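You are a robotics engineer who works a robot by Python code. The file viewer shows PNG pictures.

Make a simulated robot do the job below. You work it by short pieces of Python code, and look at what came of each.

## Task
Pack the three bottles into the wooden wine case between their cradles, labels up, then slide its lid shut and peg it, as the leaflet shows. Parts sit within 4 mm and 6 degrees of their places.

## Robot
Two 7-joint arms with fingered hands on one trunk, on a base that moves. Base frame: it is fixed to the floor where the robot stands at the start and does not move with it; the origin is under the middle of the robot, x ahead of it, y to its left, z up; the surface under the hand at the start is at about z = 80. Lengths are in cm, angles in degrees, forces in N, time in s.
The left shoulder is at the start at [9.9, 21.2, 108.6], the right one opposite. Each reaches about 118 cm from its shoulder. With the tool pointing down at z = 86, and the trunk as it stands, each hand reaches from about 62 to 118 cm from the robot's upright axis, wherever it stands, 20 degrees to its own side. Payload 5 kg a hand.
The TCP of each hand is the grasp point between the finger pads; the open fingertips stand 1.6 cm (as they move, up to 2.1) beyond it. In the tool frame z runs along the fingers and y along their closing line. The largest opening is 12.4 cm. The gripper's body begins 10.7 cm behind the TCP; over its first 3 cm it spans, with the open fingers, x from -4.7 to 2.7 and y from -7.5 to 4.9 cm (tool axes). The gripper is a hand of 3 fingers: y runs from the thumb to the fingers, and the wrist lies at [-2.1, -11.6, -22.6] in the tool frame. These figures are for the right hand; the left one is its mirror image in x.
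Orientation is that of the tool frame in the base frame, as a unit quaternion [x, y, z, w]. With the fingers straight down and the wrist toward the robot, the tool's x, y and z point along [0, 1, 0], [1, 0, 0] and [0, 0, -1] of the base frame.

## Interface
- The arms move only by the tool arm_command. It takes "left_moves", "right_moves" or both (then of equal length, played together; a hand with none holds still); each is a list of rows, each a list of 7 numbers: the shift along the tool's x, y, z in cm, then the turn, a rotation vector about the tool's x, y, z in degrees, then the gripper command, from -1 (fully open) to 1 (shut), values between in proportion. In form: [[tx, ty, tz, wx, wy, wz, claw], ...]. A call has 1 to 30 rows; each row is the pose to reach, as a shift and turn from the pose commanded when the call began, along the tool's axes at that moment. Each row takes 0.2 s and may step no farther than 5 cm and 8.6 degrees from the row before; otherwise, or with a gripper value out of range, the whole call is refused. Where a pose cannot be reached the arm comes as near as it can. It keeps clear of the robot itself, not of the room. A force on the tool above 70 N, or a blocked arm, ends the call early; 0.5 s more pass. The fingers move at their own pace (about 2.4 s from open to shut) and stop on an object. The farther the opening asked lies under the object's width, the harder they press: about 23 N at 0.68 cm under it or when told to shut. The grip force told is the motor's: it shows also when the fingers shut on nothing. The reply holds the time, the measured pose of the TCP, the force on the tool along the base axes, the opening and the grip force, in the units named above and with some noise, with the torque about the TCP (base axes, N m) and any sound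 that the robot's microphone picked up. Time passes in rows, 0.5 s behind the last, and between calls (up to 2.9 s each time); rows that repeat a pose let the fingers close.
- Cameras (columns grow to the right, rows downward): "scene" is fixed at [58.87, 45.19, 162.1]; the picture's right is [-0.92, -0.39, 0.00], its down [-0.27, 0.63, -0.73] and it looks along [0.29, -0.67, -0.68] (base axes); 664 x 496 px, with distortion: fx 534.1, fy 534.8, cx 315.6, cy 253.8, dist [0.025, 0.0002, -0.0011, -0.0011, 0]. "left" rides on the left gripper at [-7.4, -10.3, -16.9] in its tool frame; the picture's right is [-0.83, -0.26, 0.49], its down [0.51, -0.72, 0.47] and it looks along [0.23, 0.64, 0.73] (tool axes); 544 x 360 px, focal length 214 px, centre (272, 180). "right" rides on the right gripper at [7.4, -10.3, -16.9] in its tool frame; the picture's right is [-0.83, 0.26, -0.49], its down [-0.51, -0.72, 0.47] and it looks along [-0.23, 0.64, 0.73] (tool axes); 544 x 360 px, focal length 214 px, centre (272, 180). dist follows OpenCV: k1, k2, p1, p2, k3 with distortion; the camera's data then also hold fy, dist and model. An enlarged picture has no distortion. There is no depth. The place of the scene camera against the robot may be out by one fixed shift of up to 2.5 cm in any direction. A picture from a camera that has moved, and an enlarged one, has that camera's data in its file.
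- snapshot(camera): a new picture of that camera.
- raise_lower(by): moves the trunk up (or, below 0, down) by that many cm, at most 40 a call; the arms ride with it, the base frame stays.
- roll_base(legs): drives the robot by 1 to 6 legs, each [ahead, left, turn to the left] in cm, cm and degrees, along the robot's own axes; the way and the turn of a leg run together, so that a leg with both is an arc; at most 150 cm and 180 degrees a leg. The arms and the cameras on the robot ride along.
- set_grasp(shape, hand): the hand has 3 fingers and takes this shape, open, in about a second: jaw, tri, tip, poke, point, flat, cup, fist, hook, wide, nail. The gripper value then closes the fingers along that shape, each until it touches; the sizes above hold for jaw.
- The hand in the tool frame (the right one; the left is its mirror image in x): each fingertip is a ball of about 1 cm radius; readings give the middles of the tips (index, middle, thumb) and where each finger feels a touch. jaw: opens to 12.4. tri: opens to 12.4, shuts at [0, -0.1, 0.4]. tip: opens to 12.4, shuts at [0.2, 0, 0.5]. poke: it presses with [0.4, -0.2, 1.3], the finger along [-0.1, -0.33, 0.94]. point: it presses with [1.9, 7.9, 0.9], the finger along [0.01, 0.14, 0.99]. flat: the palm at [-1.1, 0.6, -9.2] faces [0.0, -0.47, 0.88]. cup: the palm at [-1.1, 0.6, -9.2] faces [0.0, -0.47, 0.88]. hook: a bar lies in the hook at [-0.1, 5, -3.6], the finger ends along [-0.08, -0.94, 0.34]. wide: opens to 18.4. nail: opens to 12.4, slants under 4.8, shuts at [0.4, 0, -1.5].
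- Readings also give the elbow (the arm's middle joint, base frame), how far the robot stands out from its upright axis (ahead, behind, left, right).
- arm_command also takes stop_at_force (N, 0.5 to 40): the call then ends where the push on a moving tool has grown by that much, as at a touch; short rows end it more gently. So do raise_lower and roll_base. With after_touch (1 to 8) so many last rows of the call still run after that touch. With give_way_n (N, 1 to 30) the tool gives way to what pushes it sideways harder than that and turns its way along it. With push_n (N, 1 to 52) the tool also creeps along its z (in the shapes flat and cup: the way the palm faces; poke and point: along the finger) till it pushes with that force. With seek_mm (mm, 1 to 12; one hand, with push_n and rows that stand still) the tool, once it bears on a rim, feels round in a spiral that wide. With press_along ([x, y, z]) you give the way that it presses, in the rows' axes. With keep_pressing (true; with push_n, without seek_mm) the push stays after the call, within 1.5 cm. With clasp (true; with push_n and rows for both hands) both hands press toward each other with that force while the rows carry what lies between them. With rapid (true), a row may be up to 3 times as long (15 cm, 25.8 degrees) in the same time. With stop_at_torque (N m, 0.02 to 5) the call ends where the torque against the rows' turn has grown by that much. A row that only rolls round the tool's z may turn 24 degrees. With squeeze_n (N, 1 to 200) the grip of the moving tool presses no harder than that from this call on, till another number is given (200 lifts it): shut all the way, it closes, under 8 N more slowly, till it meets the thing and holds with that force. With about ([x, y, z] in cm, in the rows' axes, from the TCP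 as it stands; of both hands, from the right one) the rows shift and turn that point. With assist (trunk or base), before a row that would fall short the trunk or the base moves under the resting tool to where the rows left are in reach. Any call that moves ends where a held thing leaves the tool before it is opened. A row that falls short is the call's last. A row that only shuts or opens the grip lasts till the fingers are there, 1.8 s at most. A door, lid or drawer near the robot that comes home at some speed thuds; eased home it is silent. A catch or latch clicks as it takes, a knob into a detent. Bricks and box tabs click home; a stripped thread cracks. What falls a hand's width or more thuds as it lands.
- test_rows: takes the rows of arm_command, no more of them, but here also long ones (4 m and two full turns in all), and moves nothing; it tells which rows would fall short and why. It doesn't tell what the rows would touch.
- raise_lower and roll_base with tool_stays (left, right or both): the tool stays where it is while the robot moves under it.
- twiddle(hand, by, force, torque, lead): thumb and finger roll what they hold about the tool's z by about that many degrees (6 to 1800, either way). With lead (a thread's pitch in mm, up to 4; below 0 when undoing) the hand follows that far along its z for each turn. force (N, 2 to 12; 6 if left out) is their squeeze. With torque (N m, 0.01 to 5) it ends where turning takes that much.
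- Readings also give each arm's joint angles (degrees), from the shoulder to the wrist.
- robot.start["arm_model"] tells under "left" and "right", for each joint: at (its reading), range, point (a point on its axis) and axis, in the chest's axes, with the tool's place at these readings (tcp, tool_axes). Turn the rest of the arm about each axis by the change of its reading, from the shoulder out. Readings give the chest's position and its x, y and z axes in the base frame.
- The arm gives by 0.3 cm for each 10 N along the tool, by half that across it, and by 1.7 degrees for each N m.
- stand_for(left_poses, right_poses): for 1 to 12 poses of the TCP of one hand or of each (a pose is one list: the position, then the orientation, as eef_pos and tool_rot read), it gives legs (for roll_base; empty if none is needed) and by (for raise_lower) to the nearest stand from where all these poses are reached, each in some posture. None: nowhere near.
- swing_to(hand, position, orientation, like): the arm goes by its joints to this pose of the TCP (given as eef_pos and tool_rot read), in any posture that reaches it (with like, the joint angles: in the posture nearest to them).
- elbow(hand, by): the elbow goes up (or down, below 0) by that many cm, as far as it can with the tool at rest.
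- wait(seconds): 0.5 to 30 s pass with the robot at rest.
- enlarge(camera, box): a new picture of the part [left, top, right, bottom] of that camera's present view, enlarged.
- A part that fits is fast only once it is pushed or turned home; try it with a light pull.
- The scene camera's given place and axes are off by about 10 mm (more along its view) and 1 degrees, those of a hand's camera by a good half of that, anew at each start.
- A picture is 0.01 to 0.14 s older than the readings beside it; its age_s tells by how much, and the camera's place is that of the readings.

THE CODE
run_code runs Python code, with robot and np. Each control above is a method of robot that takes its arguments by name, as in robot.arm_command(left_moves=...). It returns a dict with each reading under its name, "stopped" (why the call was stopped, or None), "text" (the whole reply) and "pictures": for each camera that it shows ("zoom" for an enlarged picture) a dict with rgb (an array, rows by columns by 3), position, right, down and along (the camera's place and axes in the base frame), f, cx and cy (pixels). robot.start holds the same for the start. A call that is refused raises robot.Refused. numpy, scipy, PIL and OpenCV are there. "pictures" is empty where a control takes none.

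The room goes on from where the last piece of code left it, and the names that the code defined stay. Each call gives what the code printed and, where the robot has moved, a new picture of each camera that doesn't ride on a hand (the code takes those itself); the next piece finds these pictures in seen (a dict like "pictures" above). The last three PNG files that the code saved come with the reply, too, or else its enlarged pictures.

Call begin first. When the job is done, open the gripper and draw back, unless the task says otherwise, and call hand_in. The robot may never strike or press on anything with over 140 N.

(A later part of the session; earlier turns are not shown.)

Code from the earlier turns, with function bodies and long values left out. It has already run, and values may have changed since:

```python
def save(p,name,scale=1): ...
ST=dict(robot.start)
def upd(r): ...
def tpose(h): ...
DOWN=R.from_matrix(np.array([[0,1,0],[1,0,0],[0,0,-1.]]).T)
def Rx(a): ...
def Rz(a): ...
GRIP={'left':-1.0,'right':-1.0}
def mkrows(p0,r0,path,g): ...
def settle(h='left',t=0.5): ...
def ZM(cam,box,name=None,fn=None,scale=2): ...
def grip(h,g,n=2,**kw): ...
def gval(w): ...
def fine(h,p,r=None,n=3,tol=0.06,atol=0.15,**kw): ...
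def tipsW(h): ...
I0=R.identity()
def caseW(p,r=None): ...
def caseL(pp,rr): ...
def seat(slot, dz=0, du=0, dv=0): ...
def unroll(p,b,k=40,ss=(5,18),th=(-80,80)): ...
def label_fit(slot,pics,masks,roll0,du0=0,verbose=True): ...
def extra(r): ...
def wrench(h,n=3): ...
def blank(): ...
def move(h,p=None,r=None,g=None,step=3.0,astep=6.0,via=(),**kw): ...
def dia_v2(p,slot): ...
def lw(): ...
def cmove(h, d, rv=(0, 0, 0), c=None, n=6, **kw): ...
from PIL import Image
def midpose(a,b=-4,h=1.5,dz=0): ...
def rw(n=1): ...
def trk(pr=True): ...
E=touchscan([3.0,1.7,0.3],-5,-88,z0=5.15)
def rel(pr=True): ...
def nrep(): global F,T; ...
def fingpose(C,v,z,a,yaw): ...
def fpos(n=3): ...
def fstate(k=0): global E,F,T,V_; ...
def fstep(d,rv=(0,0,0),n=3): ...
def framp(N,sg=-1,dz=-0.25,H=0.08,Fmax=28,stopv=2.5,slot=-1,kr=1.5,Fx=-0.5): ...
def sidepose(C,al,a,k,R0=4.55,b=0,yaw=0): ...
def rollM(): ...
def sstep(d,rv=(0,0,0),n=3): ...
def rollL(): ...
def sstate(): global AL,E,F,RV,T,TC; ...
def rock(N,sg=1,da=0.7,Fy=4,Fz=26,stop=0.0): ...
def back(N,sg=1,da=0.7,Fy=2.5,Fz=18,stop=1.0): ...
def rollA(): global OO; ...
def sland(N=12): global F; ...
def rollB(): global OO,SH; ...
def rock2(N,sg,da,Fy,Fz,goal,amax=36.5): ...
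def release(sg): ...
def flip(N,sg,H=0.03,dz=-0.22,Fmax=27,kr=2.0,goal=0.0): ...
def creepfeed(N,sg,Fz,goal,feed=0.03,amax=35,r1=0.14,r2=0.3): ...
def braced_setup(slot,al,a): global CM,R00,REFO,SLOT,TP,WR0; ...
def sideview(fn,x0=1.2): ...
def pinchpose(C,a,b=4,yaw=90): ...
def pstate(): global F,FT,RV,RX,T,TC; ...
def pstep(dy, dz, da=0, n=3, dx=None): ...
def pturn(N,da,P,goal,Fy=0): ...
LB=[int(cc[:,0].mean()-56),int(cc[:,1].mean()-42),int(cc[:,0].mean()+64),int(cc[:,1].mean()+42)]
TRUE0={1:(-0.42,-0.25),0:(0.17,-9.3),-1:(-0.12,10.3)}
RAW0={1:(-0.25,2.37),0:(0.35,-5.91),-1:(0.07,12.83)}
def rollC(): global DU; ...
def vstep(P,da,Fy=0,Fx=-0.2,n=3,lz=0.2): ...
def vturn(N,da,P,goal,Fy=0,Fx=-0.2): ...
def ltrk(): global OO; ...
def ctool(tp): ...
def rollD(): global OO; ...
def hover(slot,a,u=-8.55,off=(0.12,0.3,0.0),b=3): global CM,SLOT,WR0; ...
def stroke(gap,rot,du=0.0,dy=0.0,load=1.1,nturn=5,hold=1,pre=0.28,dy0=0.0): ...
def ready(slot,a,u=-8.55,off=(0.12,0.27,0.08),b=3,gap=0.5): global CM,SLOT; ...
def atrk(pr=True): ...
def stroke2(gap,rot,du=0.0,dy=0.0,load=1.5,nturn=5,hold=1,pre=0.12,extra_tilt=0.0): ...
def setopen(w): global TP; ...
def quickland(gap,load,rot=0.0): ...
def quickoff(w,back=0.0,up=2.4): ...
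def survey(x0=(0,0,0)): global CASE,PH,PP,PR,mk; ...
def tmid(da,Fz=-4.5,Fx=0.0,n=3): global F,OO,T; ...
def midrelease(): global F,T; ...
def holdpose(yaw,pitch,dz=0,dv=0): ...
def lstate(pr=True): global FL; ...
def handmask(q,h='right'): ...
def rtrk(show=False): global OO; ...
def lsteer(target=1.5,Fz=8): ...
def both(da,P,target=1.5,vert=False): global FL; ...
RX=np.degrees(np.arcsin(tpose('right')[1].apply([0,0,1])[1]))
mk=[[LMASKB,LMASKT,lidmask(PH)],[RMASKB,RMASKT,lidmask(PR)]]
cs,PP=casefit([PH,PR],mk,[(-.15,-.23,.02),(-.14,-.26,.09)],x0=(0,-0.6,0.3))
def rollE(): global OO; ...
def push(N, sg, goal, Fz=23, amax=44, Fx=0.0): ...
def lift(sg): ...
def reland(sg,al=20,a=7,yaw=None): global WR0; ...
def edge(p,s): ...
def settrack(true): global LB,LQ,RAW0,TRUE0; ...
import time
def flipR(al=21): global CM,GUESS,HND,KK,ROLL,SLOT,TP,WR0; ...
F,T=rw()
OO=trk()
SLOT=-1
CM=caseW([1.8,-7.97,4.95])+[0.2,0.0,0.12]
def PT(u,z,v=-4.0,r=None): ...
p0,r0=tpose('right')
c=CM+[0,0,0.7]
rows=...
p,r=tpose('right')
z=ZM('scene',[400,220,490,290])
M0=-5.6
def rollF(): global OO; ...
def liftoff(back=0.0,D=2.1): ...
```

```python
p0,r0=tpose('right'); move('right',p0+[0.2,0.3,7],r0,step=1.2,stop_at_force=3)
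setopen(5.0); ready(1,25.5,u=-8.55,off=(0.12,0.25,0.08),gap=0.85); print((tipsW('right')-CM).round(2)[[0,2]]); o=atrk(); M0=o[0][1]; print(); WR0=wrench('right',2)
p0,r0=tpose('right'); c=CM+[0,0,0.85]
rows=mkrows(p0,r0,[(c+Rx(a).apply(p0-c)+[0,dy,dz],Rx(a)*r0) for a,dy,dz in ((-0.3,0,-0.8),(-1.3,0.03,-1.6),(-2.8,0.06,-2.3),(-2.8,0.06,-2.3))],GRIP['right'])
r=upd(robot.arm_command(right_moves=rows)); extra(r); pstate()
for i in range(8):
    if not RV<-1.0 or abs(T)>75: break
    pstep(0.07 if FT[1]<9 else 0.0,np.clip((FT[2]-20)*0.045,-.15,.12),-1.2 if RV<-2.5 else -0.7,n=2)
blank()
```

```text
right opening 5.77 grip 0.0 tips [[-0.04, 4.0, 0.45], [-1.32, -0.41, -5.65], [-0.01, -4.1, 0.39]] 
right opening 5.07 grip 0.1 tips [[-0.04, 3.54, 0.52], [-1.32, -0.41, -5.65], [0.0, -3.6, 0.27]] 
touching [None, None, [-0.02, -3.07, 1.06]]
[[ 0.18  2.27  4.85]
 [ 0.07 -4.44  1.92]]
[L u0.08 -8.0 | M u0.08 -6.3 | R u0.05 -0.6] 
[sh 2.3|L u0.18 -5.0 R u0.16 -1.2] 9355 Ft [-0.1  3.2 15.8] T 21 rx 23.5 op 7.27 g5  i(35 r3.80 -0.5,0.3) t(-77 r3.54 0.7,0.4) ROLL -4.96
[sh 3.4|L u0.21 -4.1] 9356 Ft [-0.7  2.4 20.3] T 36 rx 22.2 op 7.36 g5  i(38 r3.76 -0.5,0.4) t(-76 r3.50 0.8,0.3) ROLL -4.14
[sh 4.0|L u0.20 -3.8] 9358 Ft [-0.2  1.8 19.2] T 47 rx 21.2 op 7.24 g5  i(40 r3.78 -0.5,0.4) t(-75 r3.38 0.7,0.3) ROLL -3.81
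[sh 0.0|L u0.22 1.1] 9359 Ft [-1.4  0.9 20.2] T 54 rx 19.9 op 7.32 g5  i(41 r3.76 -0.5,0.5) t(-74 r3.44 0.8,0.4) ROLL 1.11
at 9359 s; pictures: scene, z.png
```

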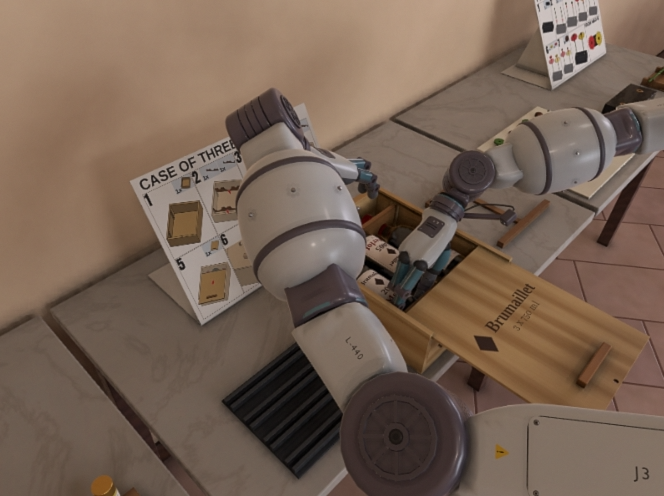

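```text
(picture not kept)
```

```python
q_=ZM('left',LB); save(q_,'a.png',1.0); print([dia_v2(q_,s) for s in (1,0,-1)], RAW0); pstate(); blank()
```

```text
[array([0.08, 0.56, 2.18]), array([ 0.09, -3.57,  2.12]), array([0.04, 0.32, 2.07])] {1: (np.float64(0.2606295365717166), np.float64(-4.68571407713782)), 0: (np.float64(0.27301592895408433), np.float64(-2.8181329428766486)), -1: (np.float64(0.23375143348620853), np.float64(10.35467409126588))}
[sh 0.0|L u0.22 1.2] 9359 Ft [-1.8  0.9 19.6] T 53 rx 19.9 op 7.32 g5  i(40 r3.81 -0.5,0.5) t(-73 r3.48 0.8,0.4) ROLL 1.17
at 9359 s; pictures: scene, a.png, z.png
```

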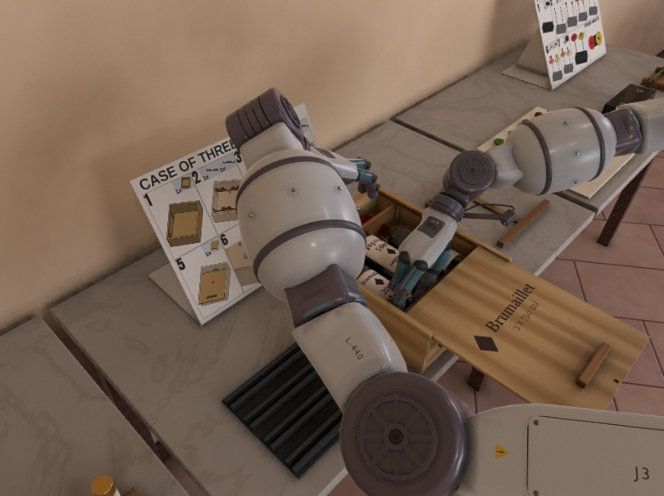

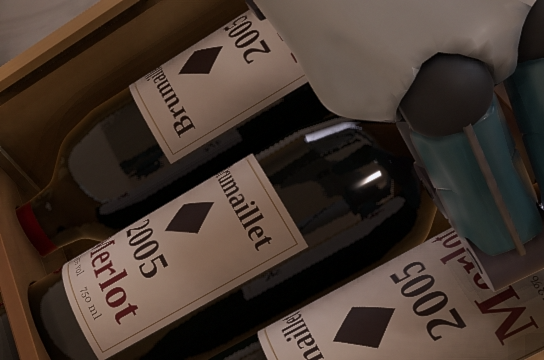

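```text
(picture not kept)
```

```python
REF={0:-6.3,-1:-0.6}
def rollG():
    global OO
    q=ZM('left',LB); OO={}
    for s in (1,0,-1):
        d=dia_v2(q,s)
        if d is not None and abs(d[2]-2.17)<0.3: OO[s]=np.array(d[:2])-RAW0[s]+TRUE0[s]
    sh=[OO[s][1]-REF[s] for s in REF if s in OO]; sh=np.mean(sh) if sh else 0.0
    print('[sh %.1f|%s]'%(sh,' '.join('%s %.1f'%('RML'[s+1],OO[s][1]-sh) for s in OO)),end=' ')
    return OO[SLOT][1]-sh if SLOT in OO else np.nan
ROLL=rollG
for i in range(4):
    pstep(0.05,np.clip((FT[2]-20)*0.045,-.15,.12),-0.8,n=2)
    if not RV<0.6 or abs(T)>80 or T<20: break
blank()
```

```text
[sh 0.0|L -1.2 M -5.6 R -1.3] 9361 Ft [ 0.1  0.7 18.7] T 54 rx 19.6 op 7.32 g5  i(41 r3.75 -0.5,0.5) t(-72 r3.45 0.8,0.3) ROLL -1.22
[sh 0.5|L -1.0 M -5.6 R -1.3] 9362 Ft [ 0.3  0.1 20.7] T 65 rx 18.7 op 7.36 g5  i(43 r3.84 -0.5,0.4) t(-71 r3.33 0.8,0.3) ROLL -1.02
[sh 0.6|L -0.1 M -5.5 R -1.4] 9363 Ft [-0.6 -0.3 21.3] T 56 rx 17.7 op 7.45 g5  i(44 r3.71 -0.5,0.4) t(-76 r3.48 0.7,0.3) ROLL -0.10
[sh 0.7|L 2.7 M -5.0 R -1.9] 9365 Ft [ 1.  -0.5 18.9] T 53 rx 16.9 op 7.45 g5  i(45 r3.92 -0.5,0.4) t(-69 r3.37 0.8,0.4) ROLL 2.75
at 9366 s; pictures: scene, z.png
```

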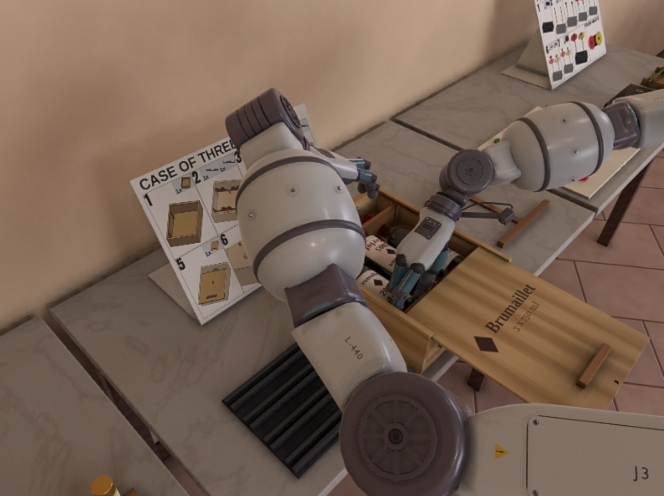

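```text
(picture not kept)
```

```python
liftoff(1.2,D=2.3)
p0,r0=tpose('right'); move('right',p0+[0.2,-0.3,7],r0,step=1.2,stop_at_force=3)
move('right',[86,-18,101],Rz(90)*DOWN,stop_at_force=4); settle(); o=survey(); atrk(); print(); blank()
```

```text
>> stopped in row 4 (right hand): the held thing left the tool; the commanded pose is now the measured one
None [L u0.11 4.2] 
[-0.12  0.17 -0.18  0.05  0.04 -0.03 -0.06 -0.02  0.03 -0.02  0.08 -0.    0.03  0.    0.08] [383, 397] med 0.15
[79.59 -3.79 79.9 ] [0.   0.   0.12]
  dia 1 [[0.09, -1.63, 2.33], [0.04, -2.8, 2.25]]
  slot  1 du 0.12 | dv body -0.05 neck -0.27 | dz body -0.07 neck 0.05 | roll 0.5 [56, 76] med 0.24
  dia 0 [[0.13, -9.01, 2.26], [0.08, -10.54, 2.3]]
  slot  0 du 0.08 | dv body 0.12 neck 0.30 | dz body -0.03 neck 0.00 | roll -12.7 [60, 81] med 0.25
  dia -1 [[0.07, -8.19, 2.19], [0.02, -10.25, 2.34]]
  slot -1 du 0.06 | dv body 0.33 neck -0.04 | dz body 0.03 neck -0.04 | roll -12.6 [67, 63] med 0.29
[L u0.21 1.2 | M u0.19 -3.9]
at 9388 s; pictures: scene, z.png
```

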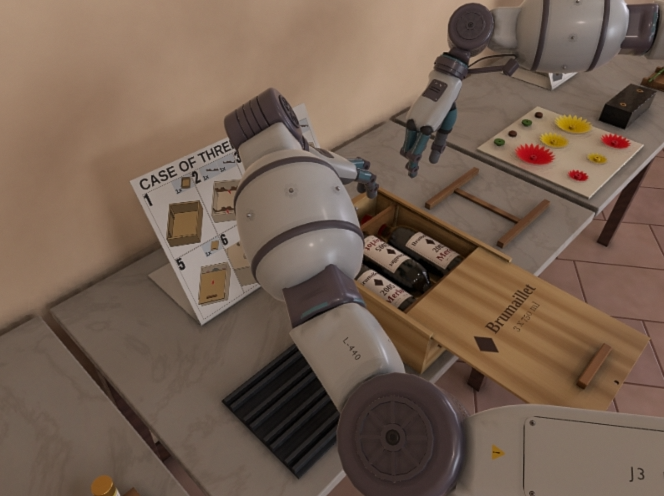

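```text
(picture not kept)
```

```python
move('left',[84,38,106],Rz(-60)*DOWN,via=[([85,22,104],Rz(-80)*DOWN)],stop_at_force=5)
move('right',[80,-16,104],Rz(90)*DOWN,stop_at_force=4)
upd(robot.set_grasp(shape='jaw',hand='right')); GRIP['right']=-1; grip('right',-1,4,squeeze_n=200); upd(robot.wait(seconds=1.0))
move('right',[81,-14,105],Rz(-90)*DOWN,via=[([80,-16,104],Rz(45)*DOWN),([80,-16,104],Rz(0)*DOWN),([80,-16,104],Rz(-45)*DOWN)],astep=8,stop_at_force=5)
SLOT=-1; ROLL=rollE; KK=2; HND='right'; GUESS={1:0,0:-9,-1:-8}
rollE(); TP=np.array(ST['right_fingertips'],float); print()
CM=caseW([1.8,-7.97,4.95])+[0.2,0.05,0.12]
p,r=sidepose(CM,22,7,2,R0=4.55,yaw=-90)
move('right',p+[0,0,10],r,step=2,astep=6,stop_at_force=4); move('right',p+[0,0,1.4],r,step=1,stop_at_force=2); fine('right',p+[0,0,0.7],r); WR0=wrench('right',2); sstate()
E0=E.copy(); tgt=np.array([0,1.72+0.2,4.22-1.0])
d=tgt-E0; d[0]=0
sstep(d,(-1.7,0,0),n=3); push(14,-1,0,Fx=-0.3,amax=42,Fz=23)
d=F[2]*0.06; cmove('right',[0,F[1]*0.06+0.3,d+1.4],(d*1.7,0,0),c=tipsW('right')[2],n=3); upd(robot.wait(seconds=1.0)); ROLL(); blank()
```

```text
right opening 11.72 grip 0.0 tips [[0.84, 6.47, 0.57], [-1.64, 7.11, 0.47], [0.01, -7.2, 0.22]] 
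[L u0.09 -1.4 | M u0.15 -10.2 | R u0.03 -8.9] 
[L u0.09 -1.4 | M u0.15 -10.2 | R u0.03 -8.9] 9429 [ 0.  -0.4 -0.4] T 4 E [1.66 4.87] al 19 rx 6.9 op 14.05  ROLL -8.89
[L u0.08 -1.9 | M u0.14 -9.9 | R u-0.00 9.1] 9432 [0.2 0.5 4.3] T 2 E [2.31 3.65] al 32 rx 5.8 op 14.25  c(al 33 r 3.71 d[0.4 0.5]) ROLL 9.14
[L u0.08 -2.5 | M u0.14 -10.0 | R u-0.02 10.6] 9434 [0.4 0.5 1. ] T -3 E [2.86 3.56] al 39 rx 5.0 op 14.98  c(al 40 r 3.72 d[0.5 0.6]) ROLL 10.55
[L u0.08 -2.4 | M u0.14 -10.0 | R u-0.01 10.6]
at 9438 s; pictures: scene, z.png
```

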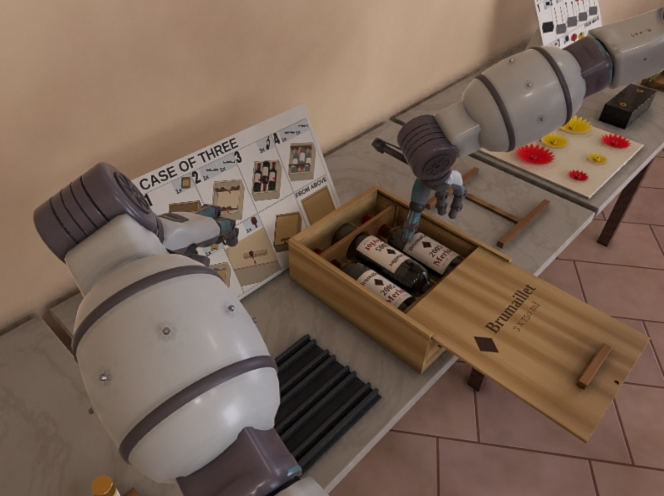

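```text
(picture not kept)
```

```python
p0,r0=tpose('right'); move('right',p0+[0,-0.3,11],r0,step=2,stop_at_force=4)
move('right',[86,-18,101],Rz(90)*DOWN,via=[([80,-16,104],Rz(-45)*DOWN),([80,-16,104],Rz(0)*DOWN),([80,-16,104],Rz(45)*DOWN)],astep=8,stop_at_force=5)
upd(robot.set_grasp(shape='tip',hand='right')); GRIP['right']=-1; grip('right',-1,3); upd(robot.wait(seconds=1.0)); setopen(5.1)
move('left',[86,10,101],Rz(-90)*DOWN,via=[([85,22,104],Rz(-80)*DOWN)],stop_at_force=5); settle()
def surv():
    global DV
    o=survey(); DV={}
    for s in (1,0,-1):
        d=[dia_v2(p,s) for p in PP]; DV[s]=(np.mean([x[0] for x in d]),np.mean([x[1] for x in d])+1.55)
    print('=>',{k:np.round(v,2).tolist() for k,v in DV.items()},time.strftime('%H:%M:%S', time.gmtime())); return DV
surv(); blank()
```

```text
right opening 11.42 grip 0.1 tips [[0.02, 6.73, 0.43], [-1.22, -0.37, -5.71], [0.07, -7.21, 0.23]] 
right opening 5.86 grip 0.0 tips [[0.08, 4.01, 0.51], [-1.29, -0.46, -5.64], [0.02, -4.09, 0.46]] 
right opening 5.23 grip 0.0 tips [[0.01, 3.51, 0.5], [-1.29, -0.46, -5.64], [-0.05, -3.6, 0.28]] 
[ 0.03  0.08 -0.1   0.   -0.01 -0.05  0.01 -0.1  -0.01 -0.05  0.08  0.07  0.11  0.02  0.15] [397, 410] med 0.15
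[79.62 -3.71 79.9 ] [0.   0.   0.02]
  dia 1 [[0.1, -2.92, 2.33], [0.05, -4.19, 2.27]]
  slot  1 du 0.13 | dv body -0.03 neck -0.26 | dz body -0.07 neck 0.06 | roll -1.0 [57, 76] med 0.26
  dia 0 [[0.14, -9.22, 2.24], [0.09, -10.87, 2.28]]
  slot  0 du 0.08 | dv body 0.13 neck 0.29 | dz body -0.03 neck -0.00 | roll -13.0 [61, 81] med 0.25
  dia -1 [[0.04, 10.21, 2.2], [-0.02, 8.52, 2.33]]
  slot -1 du 0.05 | dv body 0.22 neck -0.02 | dz body -0.12 neck -0.10 | roll 6.6 [78, 54] med 0.44
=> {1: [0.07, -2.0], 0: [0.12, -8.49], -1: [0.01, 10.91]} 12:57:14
at 9476 s; pictures: scene, z.png
```

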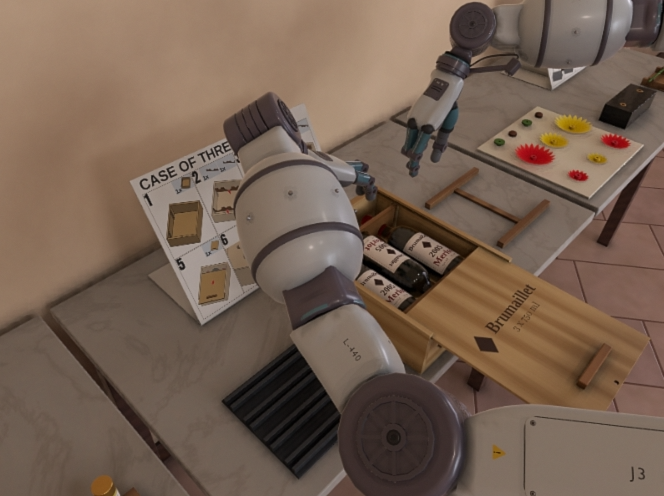

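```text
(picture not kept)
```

```python
move('left',[84,38,106],Rz(-60)*DOWN,via=[([85,22,104],Rz(-80)*DOWN)],stop_at_force=5)
grip('right',gval(7.6),5,squeeze_n=200); upd(robot.wait(seconds=1.0)); OO=trk(); M_0=OO[0][1]
CM=caseW([8.3,0.15,4.95])+[0.12,-0.02,-0.08]
move('right',*midpose(11,-9,1.2,dz=9),step=1.5,astep=6,stop_at_force=3); WR0=wrench('right',2)
move('right',*midpose(11,-9,3.5),step=0.8,stop_at_force=2); fine('right',*midpose(11,-9,3.0)); WR0=wrench('right',3)
p,r=midpose(11,-9,1.3); res=move('right',p,r,step=0.3,stop_at_force=2); F,T=rw(); trk(); print(p); blank()
```

```text
right opening 7.33 grip 0.0 tips [[0.01, 4.73, 0.51], [-1.29, -0.46, -5.64], [0.03, -4.98, 0.28]] 
  L -5.8 u0.33 |M -13.4 u0.41 |R 7.5 u0.25
   F [ 0.2 -0.1 -0. ] T about axis -0.1 p [88.08 -3.8  86.54] rx 11.0 open 7.33 0.1 None
  L -6.4 u0.34 |M -13.4 u0.41 |R 7.7 u0.25
[87.96 -3.85 86.54]
at 9508 s; pictures: scene, z.png
```

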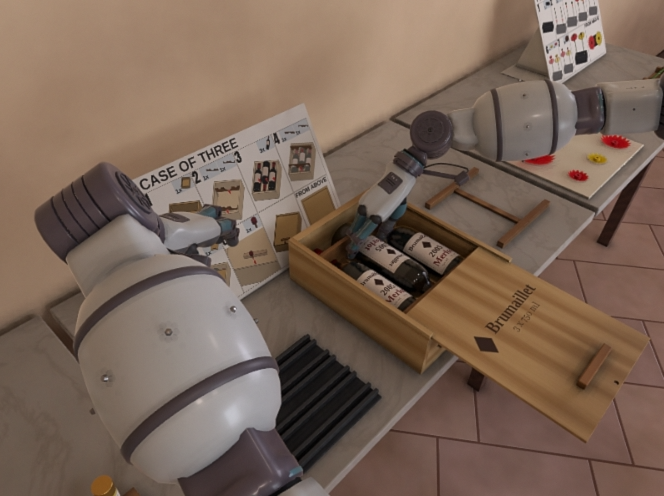

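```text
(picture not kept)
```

```python
grip('right',1,5,squeeze_n=30); F,T=rw(); 
cmove('right',np.clip(F*[0.04,0.05,0.03],-.2,.2)+[0,0,0.22],n=3); F,T=rw(); OO=trk()
for i in range(14):
    tmid(min(1.6,max(0.5,-0.7-OO[0][1])),Fx=0.3)
    if abs(T)>45 or ST['right_touch'][1] is not None or (0 in OO and OO[0][1]>-1.1): break
blank()
```

```text
right opening 6.03 grip 23.0 tips [[-0.03, 3.98, 0.49], [-1.34, -0.37, -7.0], [0.02, -4.25, 0.45]] 
   F [-1.  -0.7  1.1] T about axis -8.8 p [87.84 -3.89 86.63] rx 10.9 open 6.03 23.0 [[0.0, 3.42, 0.52], None, [-0.02, -3.57, 0.79]]
   F [-0.4 -0.2 -2.5] T about axis -4.3 p [87.84 -3.89 86.65] rx 10.9 open 6.03 22.8 [[-0.04, 3.41, 0.67], None, [0.01, -3.45, 0.73]]
  L -7.1 u0.34 |M -13.8 u0.42 |R 7.8 u0.25
9514 [-0.9 -0.3 -4.3] T 5 rx 9.4  L -7.2 u0.34 |M -13.1 u0.43 |R 7.8 u0.25
9516 [ 0.5  1.3 -2.9] T 9 rx 8.1  L -7.5 u0.34 |M -12.5 u0.41 |R 7.7 u0.25
9518 [-0.1  0.4 -4. ] T 6 rx 6.4  L -7.5 u0.34 |M -10.3 u0.41 |R 7.8 u0.25
9519 [-0.7  0.9 -3.3] T 11 rx 4.8  L -7.5 u0.34 |M -9.9 u0.42 |R 7.7 u0.25
9521 [ 0.   0.4 -2.2] T 13 rx 3.6  L -7.5 u0.34 |M -8.8 u0.40 |R 7.7 u0.25
9522 [ 0.2 -0.1 -3.6] T 11 rx 1.5  L -7.5 u0.34 |M -7.0 u0.39 |R 7.8 u0.25
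9524 [ 1.3 -0.9 -1.9] T 14 rx 0.1  L -7.5 u0.33 |M -5.6 u0.36 |R 7.8 u0.24
9525 [-0.4  0.9 -3.1] T 6 rx -1.4  L -7.6 u0.34 |M -6.1 u0.38 |R 7.8 u0.25
9527 [ 0.6  0.2 -4.7] T 0 rx -3.2  L -7.6 u0.34 |M -3.4 u0.35 |R 7.8 u0.24
9528 [ 0.4 -0.4 -5.1] T 5 rx -4.5  L -7.6 u0.33 |M -2.0 u0.34 |R 7.8 u0.24
9530 [ 1.  -0.2 -4.6] T 0 rx -5.8  L -7.6 u0.33 |M -0.7 u0.32 |R 7.8 u0.24
at 9530 s; pictures: scene, z.png
```

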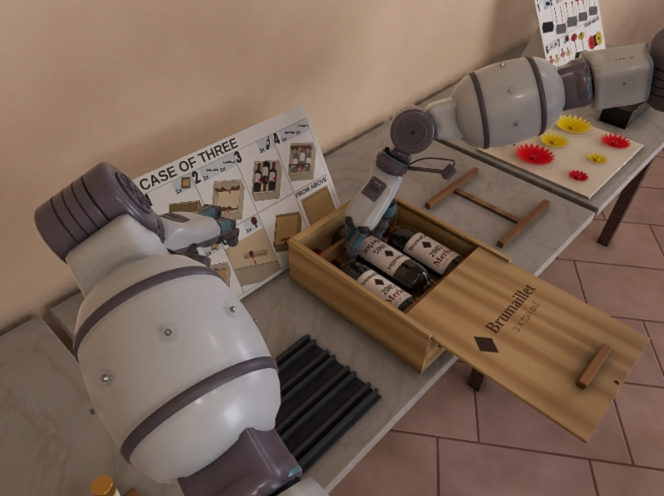

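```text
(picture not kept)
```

```python
for i in range(3):
    tmid(np.clip(-T*0.06,-.3,.3),Fz=0.3)
    if abs(F[2])<1.3 and abs(T)<3.5: break
grip('right',gval(7.6),3,squeeze_n=200); trk(); print(ST['right_touch'])
p0,r0=tpose('right'); move('right',p0+[-0.3,0.0,2.5],r0,step=0.8,stop_at_force=1.5); move('right',p0+[-1,0,9],r0,step=1.5,stop_at_force=2); trk()
move('right',[86,-18,101],Rz(90)*DOWN,stop_at_force=4); setopen(5.1)
move('left',[86,10,101],Rz(-90)*DOWN,via=[([85,22,104],Rz(-80)*DOWN)],stop_at_force=5); settle()
surv(); blank()
```

```text
9532 [-0.1  0.3 -0.5] T -4 rx -5.9  L -7.5 u0.33 |M -0.7 u0.33 |R 7.8 u0.25
9533 [-0.5  0.5  0. ] T -3 rx -6.3  L -7.5 u0.34 |M -0.2 u0.33 |R 7.8 u0.25
right opening 7.74 grip 0.1 tips [[-0.04, 4.78, 0.52], [-1.37, -0.45, -5.66], [-0.04, -5.09, 0.44]] 
  L -7.9 u0.33 |M 0.1 u0.33 |R 7.8 u0.25
None
  L -8.1 u0.33 |M -0.0 u0.33 |R 7.7 u0.25
right opening 5.95 grip 0.0 tips [[0.0, 3.88, 0.51], [-1.37, -0.45, -5.66], [0.03, -4.12, 0.4]] 
right opening 4.99 grip 0.1 tips [[0.11, 3.53, 0.52], [-1.27, -0.55, -5.66], [0.02, -3.58, 0.48]] 
[-0.   -0.04  0.08  0.01  0.09 -0.07 -0.04 -0.03  0.07 -0.11  0.13  0.01  0.15 -0.03  0.07] [395, 400] med 0.16
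[79.62 -3.75 79.9 ] [0.   0.   0.11]
  dia 1 [[0.08, -5.06, 2.31], [0.04, -6.32, 2.27]]
  slot  1 du 0.12 | dv body -0.02 neck -0.19 | dz body -0.07 neck 0.05 | roll -3.7 [56, 75] med 0.26
  dia 0 [[0.08, 3.2, 2.27], [0.04, 1.87, 2.29]]
  slot  0 du 0.03 | dv body -0.34 neck -0.23 | dz body 0.01 neck 0.05 | roll 7.0 [67, 76] med 0.32
  dia -1 [[0.04, 10.46, 2.19], [-0.01, 8.62, 2.32]]
  slot -1 du 0.05 | dv body 0.23 neck -0.11 | dz body -0.11 neck -0.06 | roll 7.6 [77, 62] med 0.51
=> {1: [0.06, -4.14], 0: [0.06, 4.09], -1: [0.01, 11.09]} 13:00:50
at 9564 s; pictures: scene, z.png
```

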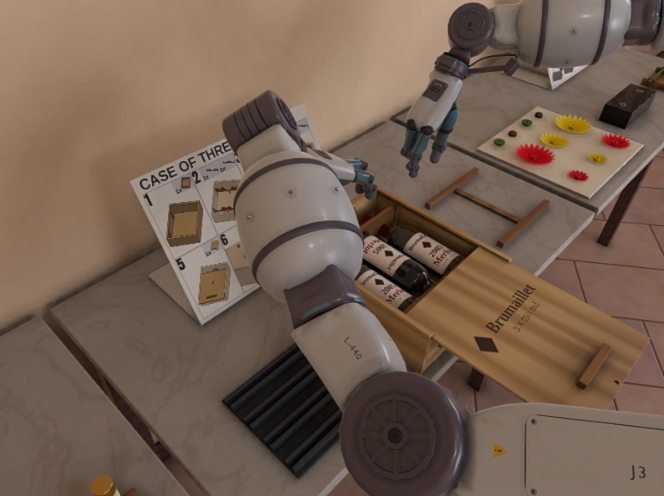

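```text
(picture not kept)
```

```python
for g0 in (-2,1,2.5,5):
    label_fit(0,PP,mk,g0,0.05)
ims=[]
for p in PP:
    im,S_,T_=unroll(p,seat(0),ss=(3,20),th=(-85,85)); ims.append(np.clip(im*1.3,0,255).astype('uint8'))
Image.fromarray(np.hstack(ims)).save('a.png'); print(ims[0].shape)
```

```text
  slot  0 du 0.03 | dv body -0.34 neck -0.22 | dz body 0.01 neck 0.05 | roll 6.8 [67, 76] med 0.33
  slot  0 du 0.03 | dv body -0.34 neck -0.23 | dz body 0.01 neck 0.05 | roll 6.9 [67, 76] med 0.32
  slot  0 du 0.03 | dv body -0.34 neck -0.23 | dz body 0.01 neck 0.05 | roll 7.0 [67, 76] med 0.32
  slot  0 du 0.03 | dv body -0.35 neck -0.23 | dz body 0.01 neck 0.05 | roll 7.0 [67, 76] med 0.31
(680, 437, 3)
at 9564 s; pictures: a.png
```

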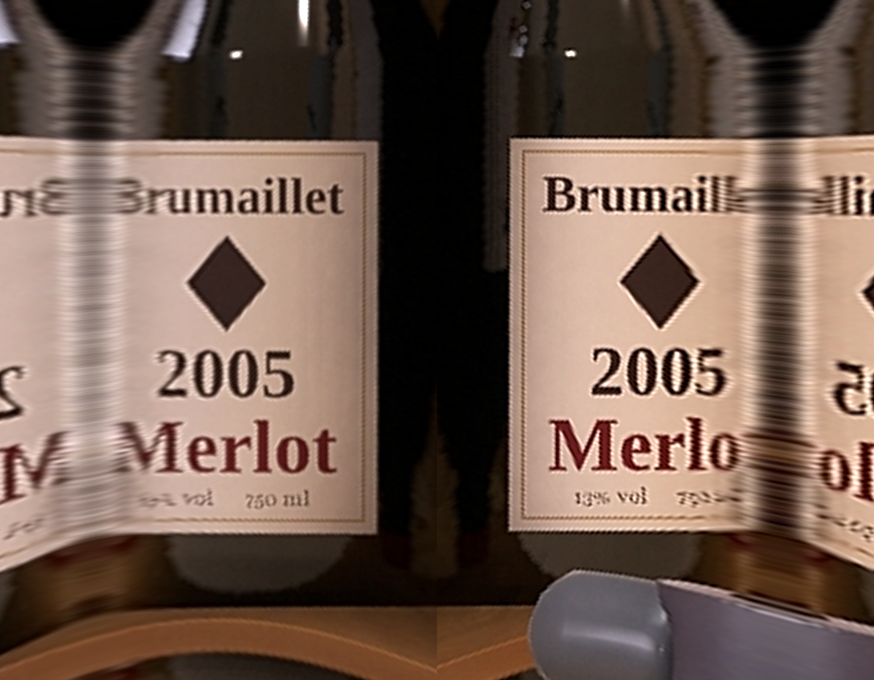

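```python
settrack(DV)
move('right',[74,-14,99],Rz(90)*DOWN,step=2,stop_at_force=4); setopen(5.05)
ready(-1,-25,u=-8.58,off=(0.12,0.25,0.06),gap=0.75); WR0=wrench('right',2); print((tipsW('right')-CM).round(2)[[0,2]])
REF={0:DV[0][1],1:DV[1][1]}; rollG(); print()
p0,r0=tpose('right'); c=CM+[0,0,0.75]
rows=mkrows(p0,r0,[(c+Rx(a).apply(p0-c)+[0,dy,dz],Rx(a)*r0) for a,dy,dz in ((0.25,0,-0.75),(1.3,-0.04,-1.45),(2.8,-0.1,-2.05),(2.8,-0.1,-2.05))],GRIP['right'])
r=upd(robot.arm_command(right_moves=rows)); extra(r); pstate()
for i in range(8):
    if not RV>2.4 or abs(T)>75: break
    pstep(-0.08 if RV>4 else -0.03,np.clip((FT[2]-20)*0.045,-.15,.12),1.2 if RV>4 else 0.7,n=2)
blank()
```

```text
{1: (np.float64(0.17330658324262238), np.float64(-3.404546758311608)), 0: (np.float64(0.17880072262371982), np.float64(4.7798417906156345)), -1: (np.float64(0.1298416479820279), np.float64(11.728275233129768))}
right opening 5.81 grip 0.1 tips [[0.01, 3.94, 0.48], [-1.27, -0.55, -5.66], [-0.02, -4.11, 0.46]] 
right opening 5.14 grip 0.0 tips [[0.13, 3.48, 0.52], [-1.31, -0.37, -5.62], [-0.01, -3.64, 0.27]] 
[[-0.11  4.46  1.56]
 [ 0.04 -1.88  4.8 ]]
[sh -0.1|L -4.1 M 4.1 R 11.1] 
[L u0.05 -6.0 | M u0.05 3.0 | R e24.2] 9585 Ft [-1.2 -6.8 20.6] T -40 rx -23.1 op 7.18 g6  i(83 r3.63 -0.6,0.5) t(-32 r3.59 0.5,0.4) ROLL 24.20
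[L u0.05 -6.3 | M u0.05 2.9 | R e24.2] 9587 Ft [-1.1 -4.1 19.3] T -44 rx -21.9 op 7.13 g3  i(83 r3.42 -0.5,0.6) t(-36 r3.69 0.5,0.5) ROLL 24.20
[L u0.06 -6.4 | M u0.05 2.8 | R e24.2] 9589 Ft [-0.  -3.1 19.5] T -53 rx -20.8 op 7.05 g5  i(79 r3.58 -0.6,0.6) t(-33 r3.75 0.4,0.4) ROLL 24.20
[L u0.06 -6.4 | M u0.05 2.8 | R e24.2] 9590 Ft [-0.1 -2.6 19.5] T -52 rx -19.6 op 7.06 g5  i(75 r3.43 -0.7,0.5) t(-35 r3.79 0.4,0.3) ROLL 24.20
[L u0.05 -6.5 | M u0.05 2.8 | R e24.2] 9592 Ft [ 0.2 -2.  21.2] T -57 rx -18.5 op 7.10 g5  i(75 r3.55 -0.7,0.7) t(-36 r3.80 0.4,0.4) ROLL 24.20
[L u0.05 -6.5 | M u0.05 2.8 | R e24.2] 9594 Ft [-0.4 -1.4 20.9] T -44 rx -17.3 op 7.08 g2  i(74 r3.41 -0.6,0.4) t(-38 r3.98 0.4,0.3) ROLL 24.20
[L u0.05 -6.5 | M u0.05 2.9 | R e24.2] 9595 Ft [ 0.4  1.9 17.5] T -83 rx -16.1 op 7.27 g5  i(70 r3.40 -0.6,0.3) t(-42 r3.89 0.6,0.5) ROLL 24.20
at 9595 s; pictures: scene, z.png
```

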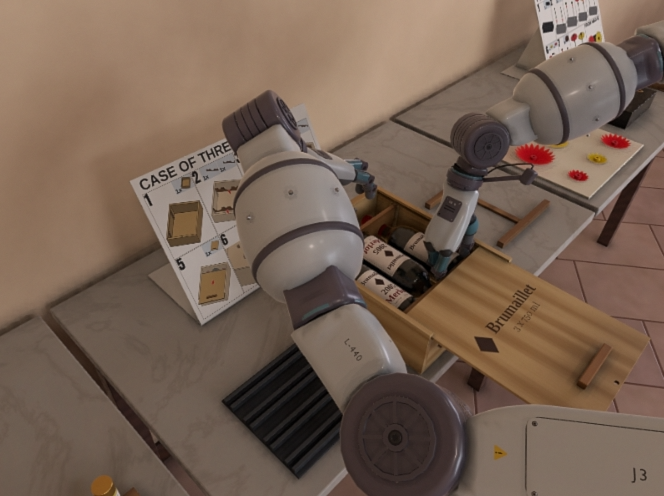

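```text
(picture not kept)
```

```python
ROLL=rollG; pstate(); pstate(); blank()
```

```text
[sh 1.4|L -5.0 M 4.9 R 6.8] 9596 Ft [ 0.3  1.6 17.4] T -86 rx -16.1 op 7.27 g5  i(71 r3.44 -0.5,0.3) t(-43 r4.01 0.5,0.5) ROLL 6.80
[sh 1.5|L -5.0 M 4.9 R 6.7] 9596 Ft [ 0.5  1.5 17.5] T -83 rx -16.1 op 7.27 g5  i(72 r3.39 -0.5,0.3) t(-43 r3.92 0.6,0.6) ROLL 6.73
at 9597 s; pictures: scene, z.png
```

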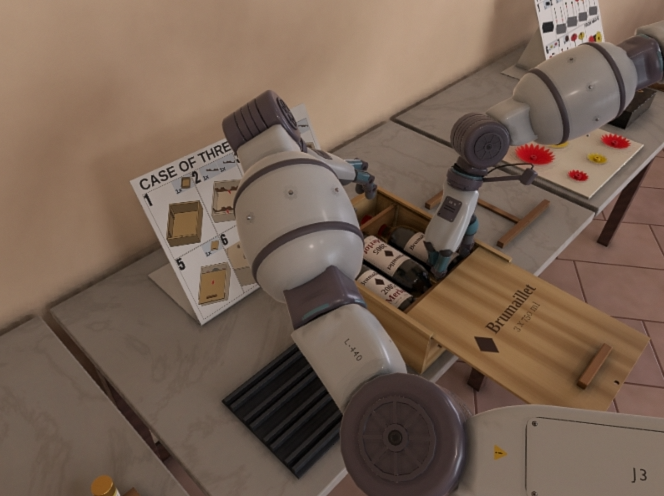

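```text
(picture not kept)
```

```python
liftoff(-2.0,D=2.3); rollG(); print()
def rollop(slot,a0,goal,off=(0.12,0.25,0.06),Fy=-8,P=21,N=8,w=5.05,u=-8.58,gap=0.75,load=1.3):
    global WR0,ROLL,REF
    ROLL=rollG; setopen(w); ready(slot,a0,u=u,off=off,gap=gap); WR0=wrench('right',2); print((tipsW('right')-CM).round(2)[[0,2]])
    REF={}; rollG(); print(); REF={s:OO[s][1] for s in OO if s!=slot}
    p0,r0=tpose('right'); c=CM+[0,0,gap]; s=-slot
    rows=mkrows(p0,r0,[(c+Rx(s*a).apply(p0-c)+[0,-s*dy,dz],Rx(s*a)*r0) for a,dy,dz in ((0.25,0,-gap),(1.2,0.02,-gap-load*0.55),(2.4,0.04,-gap-load),(2.4,0.04,-gap-load))],GRIP['right'])
    r=upd(robot.arm_command(right_moves=rows)); extra(r); pstate(); rollmore(slot,goal,Fy,P,N)
def rollmore(slot,goal,Fy=-8,P=21,N=8,Tm=70):
    s=-slot
    for i in range(N):
        e=s*(RV-goal)
        if not e>0 or abs(T)>Tm or abs(RX)<17: break
        pstep(np.clip((FT[1]-Fy)*0.04,-.12,.12),np.clip((FT[2]-P)*0.045,-.15,.12),s*(1.2 if e>1.6 else 0.7),n=2)
rollop(-1,-27,2.4,off=(0.12,0.33,0.06),Fy=-9); blank()
```

```text
>> stopped in row 4 (right hand): the held thing left the tool; the commanded pose is now the measured one
None [L u0.05 -3.6 | M u0.03 6.5 | R u0.01 12.0] 
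[sh 1.7|L -4.9 M 4.9 R 10.2] 
right opening 5.97 grip 0.0 tips [[-0.01, 4.02, 0.5], [-1.32, -0.33, -5.78], [-0.05, -3.94, 0.44]] 
right opening 5.03 grip 0.1 tips [[0.02, 3.52, 0.48], [-1.32, -0.33, -5.78], [0.0, -3.63, 0.29]] 
[[ 0.1   4.47  1.41]
 [ 0.12 -1.84  4.79]]
[sh 0.0|L -4.1 M 6.7 R 12.0] 
[sh -1.6|L -4.2 M 6.9 R 7.4] 9611 Ft [ -1.  -11.3  22.6] T -39 rx -25.4 op 7.44 g0  i(79 r7.01 1.8,-1.6) t(-31 r3.64 0.6,0.5) ROLL 7.37
[sh -0.6|L -4.3 M 6.9 R 8.1] 9612 Ft [ -0.6 -12.6  19.7] T -29 rx -24.3 op 7.25 g0  t(-29 r3.78 0.6,0.5) ROLL 8.07
[sh -0.6|L -4.3 M 6.9 R 8.0] 9614 Ft [ -0.2 -13.5  21.2] T -33 rx -23.2 op 7.06 g0  t(-32 r3.67 0.5,0.6) ROLL 7.99
[sh -0.3|L -4.4 M 7.0 R 7.9] 9615 Ft [  0.5 -10.8  21.6] T -38 rx -21.9 op 7.06 g0  t(-32 r3.71 0.5,0.6) ROLL 7.88
[sh -0.2|L -4.4 M 7.0 R 7.8] 9617 Ft [-0.1 -7.5 22. ] T -47 rx -20.5 op 7.04 g0  t(-32 r3.84 0.5,0.5) ROLL 7.83
[sh -0.2|L -4.4 M 7.0 R 7.7] 9618 Ft [ 0.2 -5.2 22.3] T -48 rx -19.2 op 7.13 g0  t(-34 r3.76 0.5,0.6) ROLL 7.67
[sh -0.2|L -4.4 M 7.0 R 7.7] 9620 Ft [-0.4 -5.4 20.9] T -52 rx -18.3 op 7.28 g0  t(-34 r3.88 0.5,0.5) ROLL 7.68
[sh -0.2|L -4.4 M 7.0 R 7.6] 9621 Ft [-0.4 -7.2 25.1] T -55 rx -17.2 op 7.09 g0  t(-35 r3.88 0.4,0.6) ROLL 7.60
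[sh -0.2|L -4.4 M 7.0 R 7.6] 9622 Ft [ 0.3 -7.2 23.7] T -53 rx -15.9 op 7.19 g0  t(-33 r3.83 0.6,0.6) ROLL 7.57
at 9622 s; pictures: scene, z.png
```

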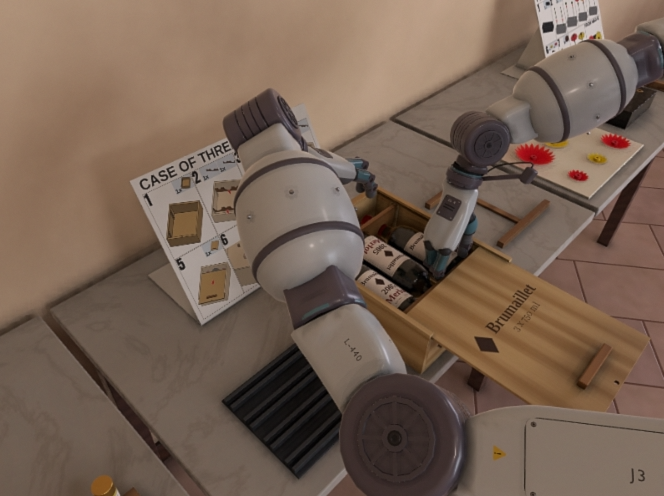

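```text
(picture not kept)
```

```python
grip('right',gval(4.5),3,squeeze_n=200); pstate()
for i in range(5):
    if not RV>3.0 or abs(T)>85: break
    pstep(np.clip((FT[1]+4)*0.04,-.1,.1),np.clip((FT[2]-19)*0.045,-.12,.12),0.8,n=2,dx=(0.3,-0.55,0.55,-0.55,0.3)[i])
blank()
```

```text
right opening 4.75 grip 5.1 tips [[0.11, 3.03, 0.51], [-1.19, -0.43, -6.3], [0.04, -3.64, 0.28]] 
[sh -0.1|L -4.4 M 7.0 R 7.6] 9624 Ft [ 0.4 -7.1 23.4] T -53 rx -15.8 op 6.67 g5  t(-35 r3.89 0.5,0.6) ROLL 7.58
[sh -0.4|L -4.4 M 7.1 R 7.6] 9626 Ft [-2.6 -6.1 22.4] T -54 rx -15.0 op 6.83 g0  t(-35 r3.75 0.5,0.6) ROLL 7.57
[sh -0.1|L -4.4 M 7.0 R 7.5] 9628 Ft [ 0.2 -7.5 20.1] T -36 rx -14.0 op 6.68 g0  t(-34 r3.77 0.6,0.7) ROLL 7.55
[sh -0.2|L -4.4 M 7.0 R 7.5] 9630 Ft [-3.  -6.9 21.6] T -45 rx -13.2 op 6.62 g0  t(-36 r3.77 0.5,0.6) ROLL 7.46
[sh -0.2|L -4.4 M 7.0 R 7.4] 9631 Ft [ 0.5 -4.3 19.8] T -46 rx -12.3 op 6.54 g0  t(-36 r3.90 0.4,0.6) ROLL 7.40
[sh 0.0|L -4.5 M 7.1 R 7.4] 9633 Ft [-0.1 -3.5 18.7] T -36 rx -11.6 op 6.56 g0  t(-35 r3.76 0.5,0.8) ROLL 7.37
at 9633 s; pictures: scene, z.png
```

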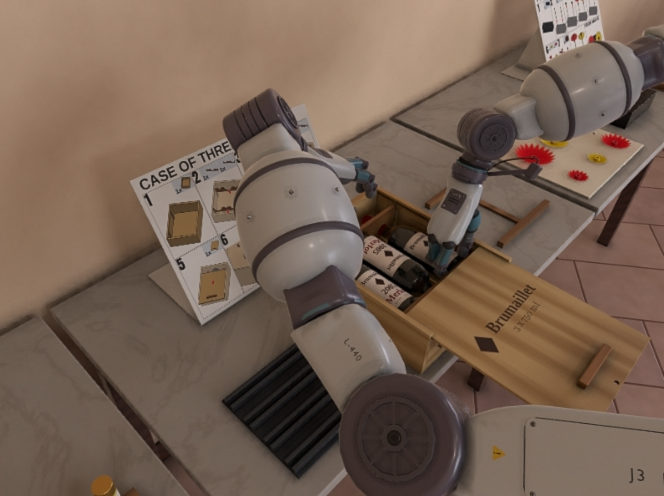

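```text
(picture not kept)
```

```python
liftoff(-1.0,D=2.2)
def rollop2(slot,a0,goal,off=(0.12,0.25,0.06),Fy=-6,P=21,N=8,w=5.05,w2=4.2,u=-8.58,gap=0.75,load=1.3):
    global WR0,ROLL,REF
    ROLL=rollG; setopen(w); ready(slot,a0,u=u,off=off,gap=gap); WR0=wrench('right',2); print((tipsW('right')-CM).round(2)[[0,2]])
    REF={}; rollG(); print(); REF={s:OO[s][1] for s in OO if s!=slot}
    p0,r0=tpose('right'); c=CM+[0,0,gap]; s=-slot
    rows=mkrows(p0,r0,[(c+Rx(s*a).apply(p0-c)+[0,-s*dy,dz],Rx(s*a)*r0) for a,dy,dz in ((0.1,0,-gap),(0.5,0.02,-gap-load*0.55),(1,0.04,-gap-load),(1,0.04,-gap-load),(1,0.04,-gap-load))],GRIP['right'])
    for k in (2,3,4): rows[k][6]=gval(w2)
    GRIP['right']=gval(w2)
    r=upd(robot.arm_command(right_moves=rows,squeeze_n=200)); extra(r); pstate(); rollmore(slot,goal,Fy,P,N)
rollop2(-1,-25,4.0,off=(0.12,0.33,0.06),N=4); blank()
```

```text
None [L u0.04 -4.5 | M u0.04 7.2 | R u0.01 11.7] 
right opening 5.95 grip 0.0 tips [[0.0, 3.93, 0.51], [-1.31, -0.45, -5.72], [0.03, -4.09, 0.32]] 
right opening 5.08 grip 0.1 tips [[0.01, 3.47, 0.52], [-1.13, -0.36, -5.62], [0.04, -3.57, 0.31]] 
[[ 0.21  4.61  1.53]
 [ 0.19 -1.66  4.75]]
[sh 0.0|L -5.0 M 6.8 R 10.9] 
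[sh -1.6|L -5.5 M 7.3 R 7.7] 9649 Ft [ -1.4 -10.6  19.8] T -31 rx -25.3 op 7.03 g5  t(-27 r3.94 0.6,0.4) ROLL 7.71
[sh 1.5|L -5.6 M 7.4 R 8.2] 9650 Ft [-0.3 -8.4 20.6] T -39 rx -24.0 op 6.96 g5  i(57 r8.89 1.5,-4.8) t(-27 r3.73 0.6,0.5) ROLL 8.19
[sh 1.5|L -5.6 M 7.4 R 8.2] 9651 Ft [-1.  -7.4 20.2] T -41 rx -22.8 op 6.78 g6  i(77 r3.28 -0.7,0.6) t(-31 r3.63 0.5,0.6) ROLL 8.20
[sh -0.2|L -5.4 M 7.1 R 7.1] 9653 Ft [-1.1 -7.7 23.7] T -47 rx -21.7 op 6.78 g5  t(-31 r3.83 0.5,0.6) ROLL 7.13
[sh -0.2|L -5.4 M 7.1 R 7.0] 9654 Ft [-0.4 -5.9 22.5] T -47 rx -20.3 op 6.63 g5  i(72 r3.44 -0.6,0.6) t(-29 r3.79 0.5,0.6) ROLL 6.98
at 9654 s; pictures: scene, z.png
```

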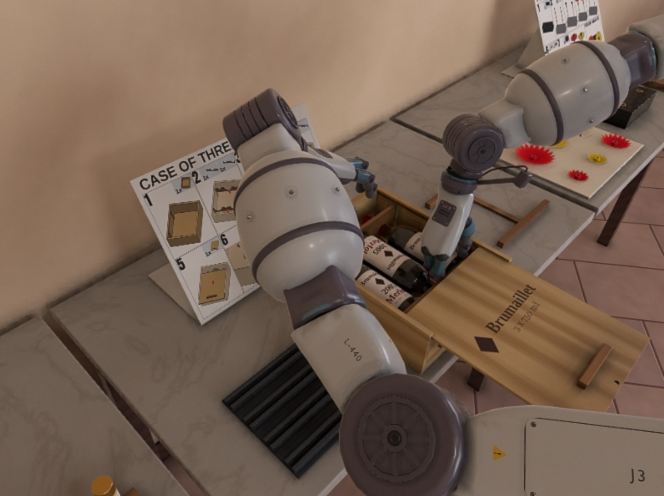

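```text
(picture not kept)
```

```python
for i in range(5):
    if not RV>4.5 or abs(T)>78 or RX>-17: break
    pstep(np.clip((FT[1]+2)*0.04,-.14,.1),np.clip((FT[2]-27)*0.045,-.15,.12),0.6,n=2,dx=(0.35,0.25,0.1,-0.6,-0.5)[i])
blank()
```

```text
[sh -0.2|L -5.4 M 7.1 R 6.9] 9655 Ft [-3.2 -6.  23.9] T -54 rx -19.7 op 6.62 g5  i(68 r3.34 -0.6,0.5) t(-31 r3.91 0.5,0.6) ROLL 6.90
[sh -0.1|L -5.4 M 7.2 R 6.8] 9657 Ft [-4.4 -5.1 26.8] T -57 rx -19.2 op 6.56 g5  i(70 r3.35 -0.6,0.5) t(-31 r3.65 0.6,0.6) ROLL 6.83
[sh -0.3|L -5.3 M 7.1 R 6.8] 9658 Ft [-6.1 -4.2 26.6] T -63 rx -18.5 op 6.42 g5  i(67 r3.31 -0.5,0.5) t(-32 r3.80 0.5,0.6) ROLL 6.76
[sh -0.5|L -5.4 M 7.2 R 6.6] 9659 Ft [ 1.  -2.9 26.5] T -62 rx -17.9 op 6.64 g5  i(68 r3.28 -0.5,0.5) t(-34 r3.87 0.5,0.6) ROLL 6.59
[sh -0.0|L -5.3 M 7.1 R 6.5] 9661 Ft [ 4.2 -2.9 26.6] T -60 rx -17.3 op 6.39 g5  i(65 r3.31 -0.6,0.4) t(-34 r3.80 0.4,0.6) ROLL 6.49
at 9661 s; pictures: scene, z.png
```

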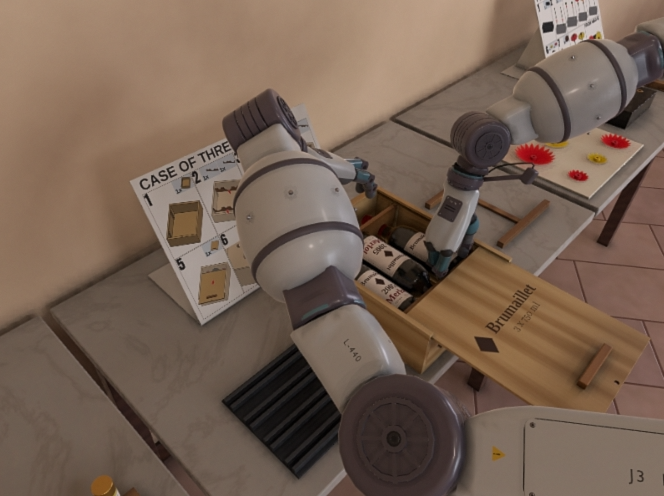

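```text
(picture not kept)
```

```python
liftoff(-1.0,D=2.6)
p0,r0=tpose('right'); move('right',p0+[0.2,0.3,8],r0,step=1.5,stop_at_force=3)
move('right',[86,-18,101],Rz(90)*DOWN,stop_at_force=4); settle(); surv()
move('left',[84,38,106],Rz(-60)*DOWN,via=[([85,22,104],Rz(-80)*DOWN)],stop_at_force=5)
upd(robot.set_grasp(shape='jaw',hand='right')); GRIP['right']=-1; grip('right',-1,4,squeeze_n=200); upd(robot.wait(seconds=1.0))
SLOT=-1; ROLL=rollE; KK=2; HND='right'; GUESS={s:DV[s][1]-3.5 for s in DV}
rollE(); TP=np.array(ST['right_fingertips'],float); print()
CM=caseW([3.2,-7.97,4.95])+[0.12,0.15,0.0]
p,r=sidepose(CM,-22,4,2,R0=4.55,yaw=90); print([caseL(p+r.apply(t),I0)[0].round(2) for t in TP])
move('right',p+[0,0,10],r,step=2,astep=6,stop_at_force=4); move('right',p+[0,0,1.5],r,step=1,stop_at_force=2); fine('right',p+[0,0,0.8],r); WR0=wrench('right',2); sstate(); z=ZM('scene',[330,170,490,290]); save(z,'a.png',1); blank()
```

```text
>> stopped in row 4 (right hand): the held thing left the tool; the commanded pose is now the measured one
[[0.56, 2.57, 1.64], None, None] [L u0.01 -2.8 | M u-0.03 11.4 | R u-0.02 15.7] 
[-0.01  0.02  0.12  0.03  0.02 -0.08 -0.13  0.03  0.   -0.1   0.18  0.13  0.06  0.03  0.13] [397, 403] med 0.16
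[79.61 -3.74 79.9 ] [0.   0.   0.23]
  dia 1 [[0.07, -7.6, 2.3], [0.04, -9.05, 2.26]]
  slot  1 du 0.10 | dv body -0.31 neck -0.31 | dz body 0.01 neck -0.02 | roll -4.0 [77, 76] med 0.28
  dia 0 [[0.08, 5.55, 2.27], [0.05, 4.04, 2.28]]
  slot  0 du 0.03 | dv body -0.31 neck -0.24 | dz body -0.00 neck 0.03 | roll 9.0 [73, 75] med 0.24
  dia -1 [[0.03, 9.0, 2.2], [-0.01, 7.33, 2.33]]
  slot -1 du 0.06 | dv body 0.12 neck -0.02 | dz body -0.13 neck -0.01 | roll 6.3 [78, 56] med 0.37
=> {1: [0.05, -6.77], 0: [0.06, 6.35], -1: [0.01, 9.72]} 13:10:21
right opening 12.26 grip 0.1 tips [[0.72, 6.85, 0.49], [-1.42, 7.15, 0.45], [0.03, -7.23, 0.27]] 
[L u0.07 -8.5 | M u0.06 4.4 | R u-0.04 8.3] 
[array([2.68, 4.54, 9.93]), array([4.82, 4.83, 9.99]), array([ 3.31, -9.52,  9.17])]
[L u0.07 -8.5 | M u0.06 4.5 | R u-0.04 8.3] 9704 [-0.1 -0.2  0. ] T -0 E [-1.63  4.92] al -18 rx 4.0 op 14.23  ROLL 8.30
at 9704 s; pictures: scene, a.png, z.png
```

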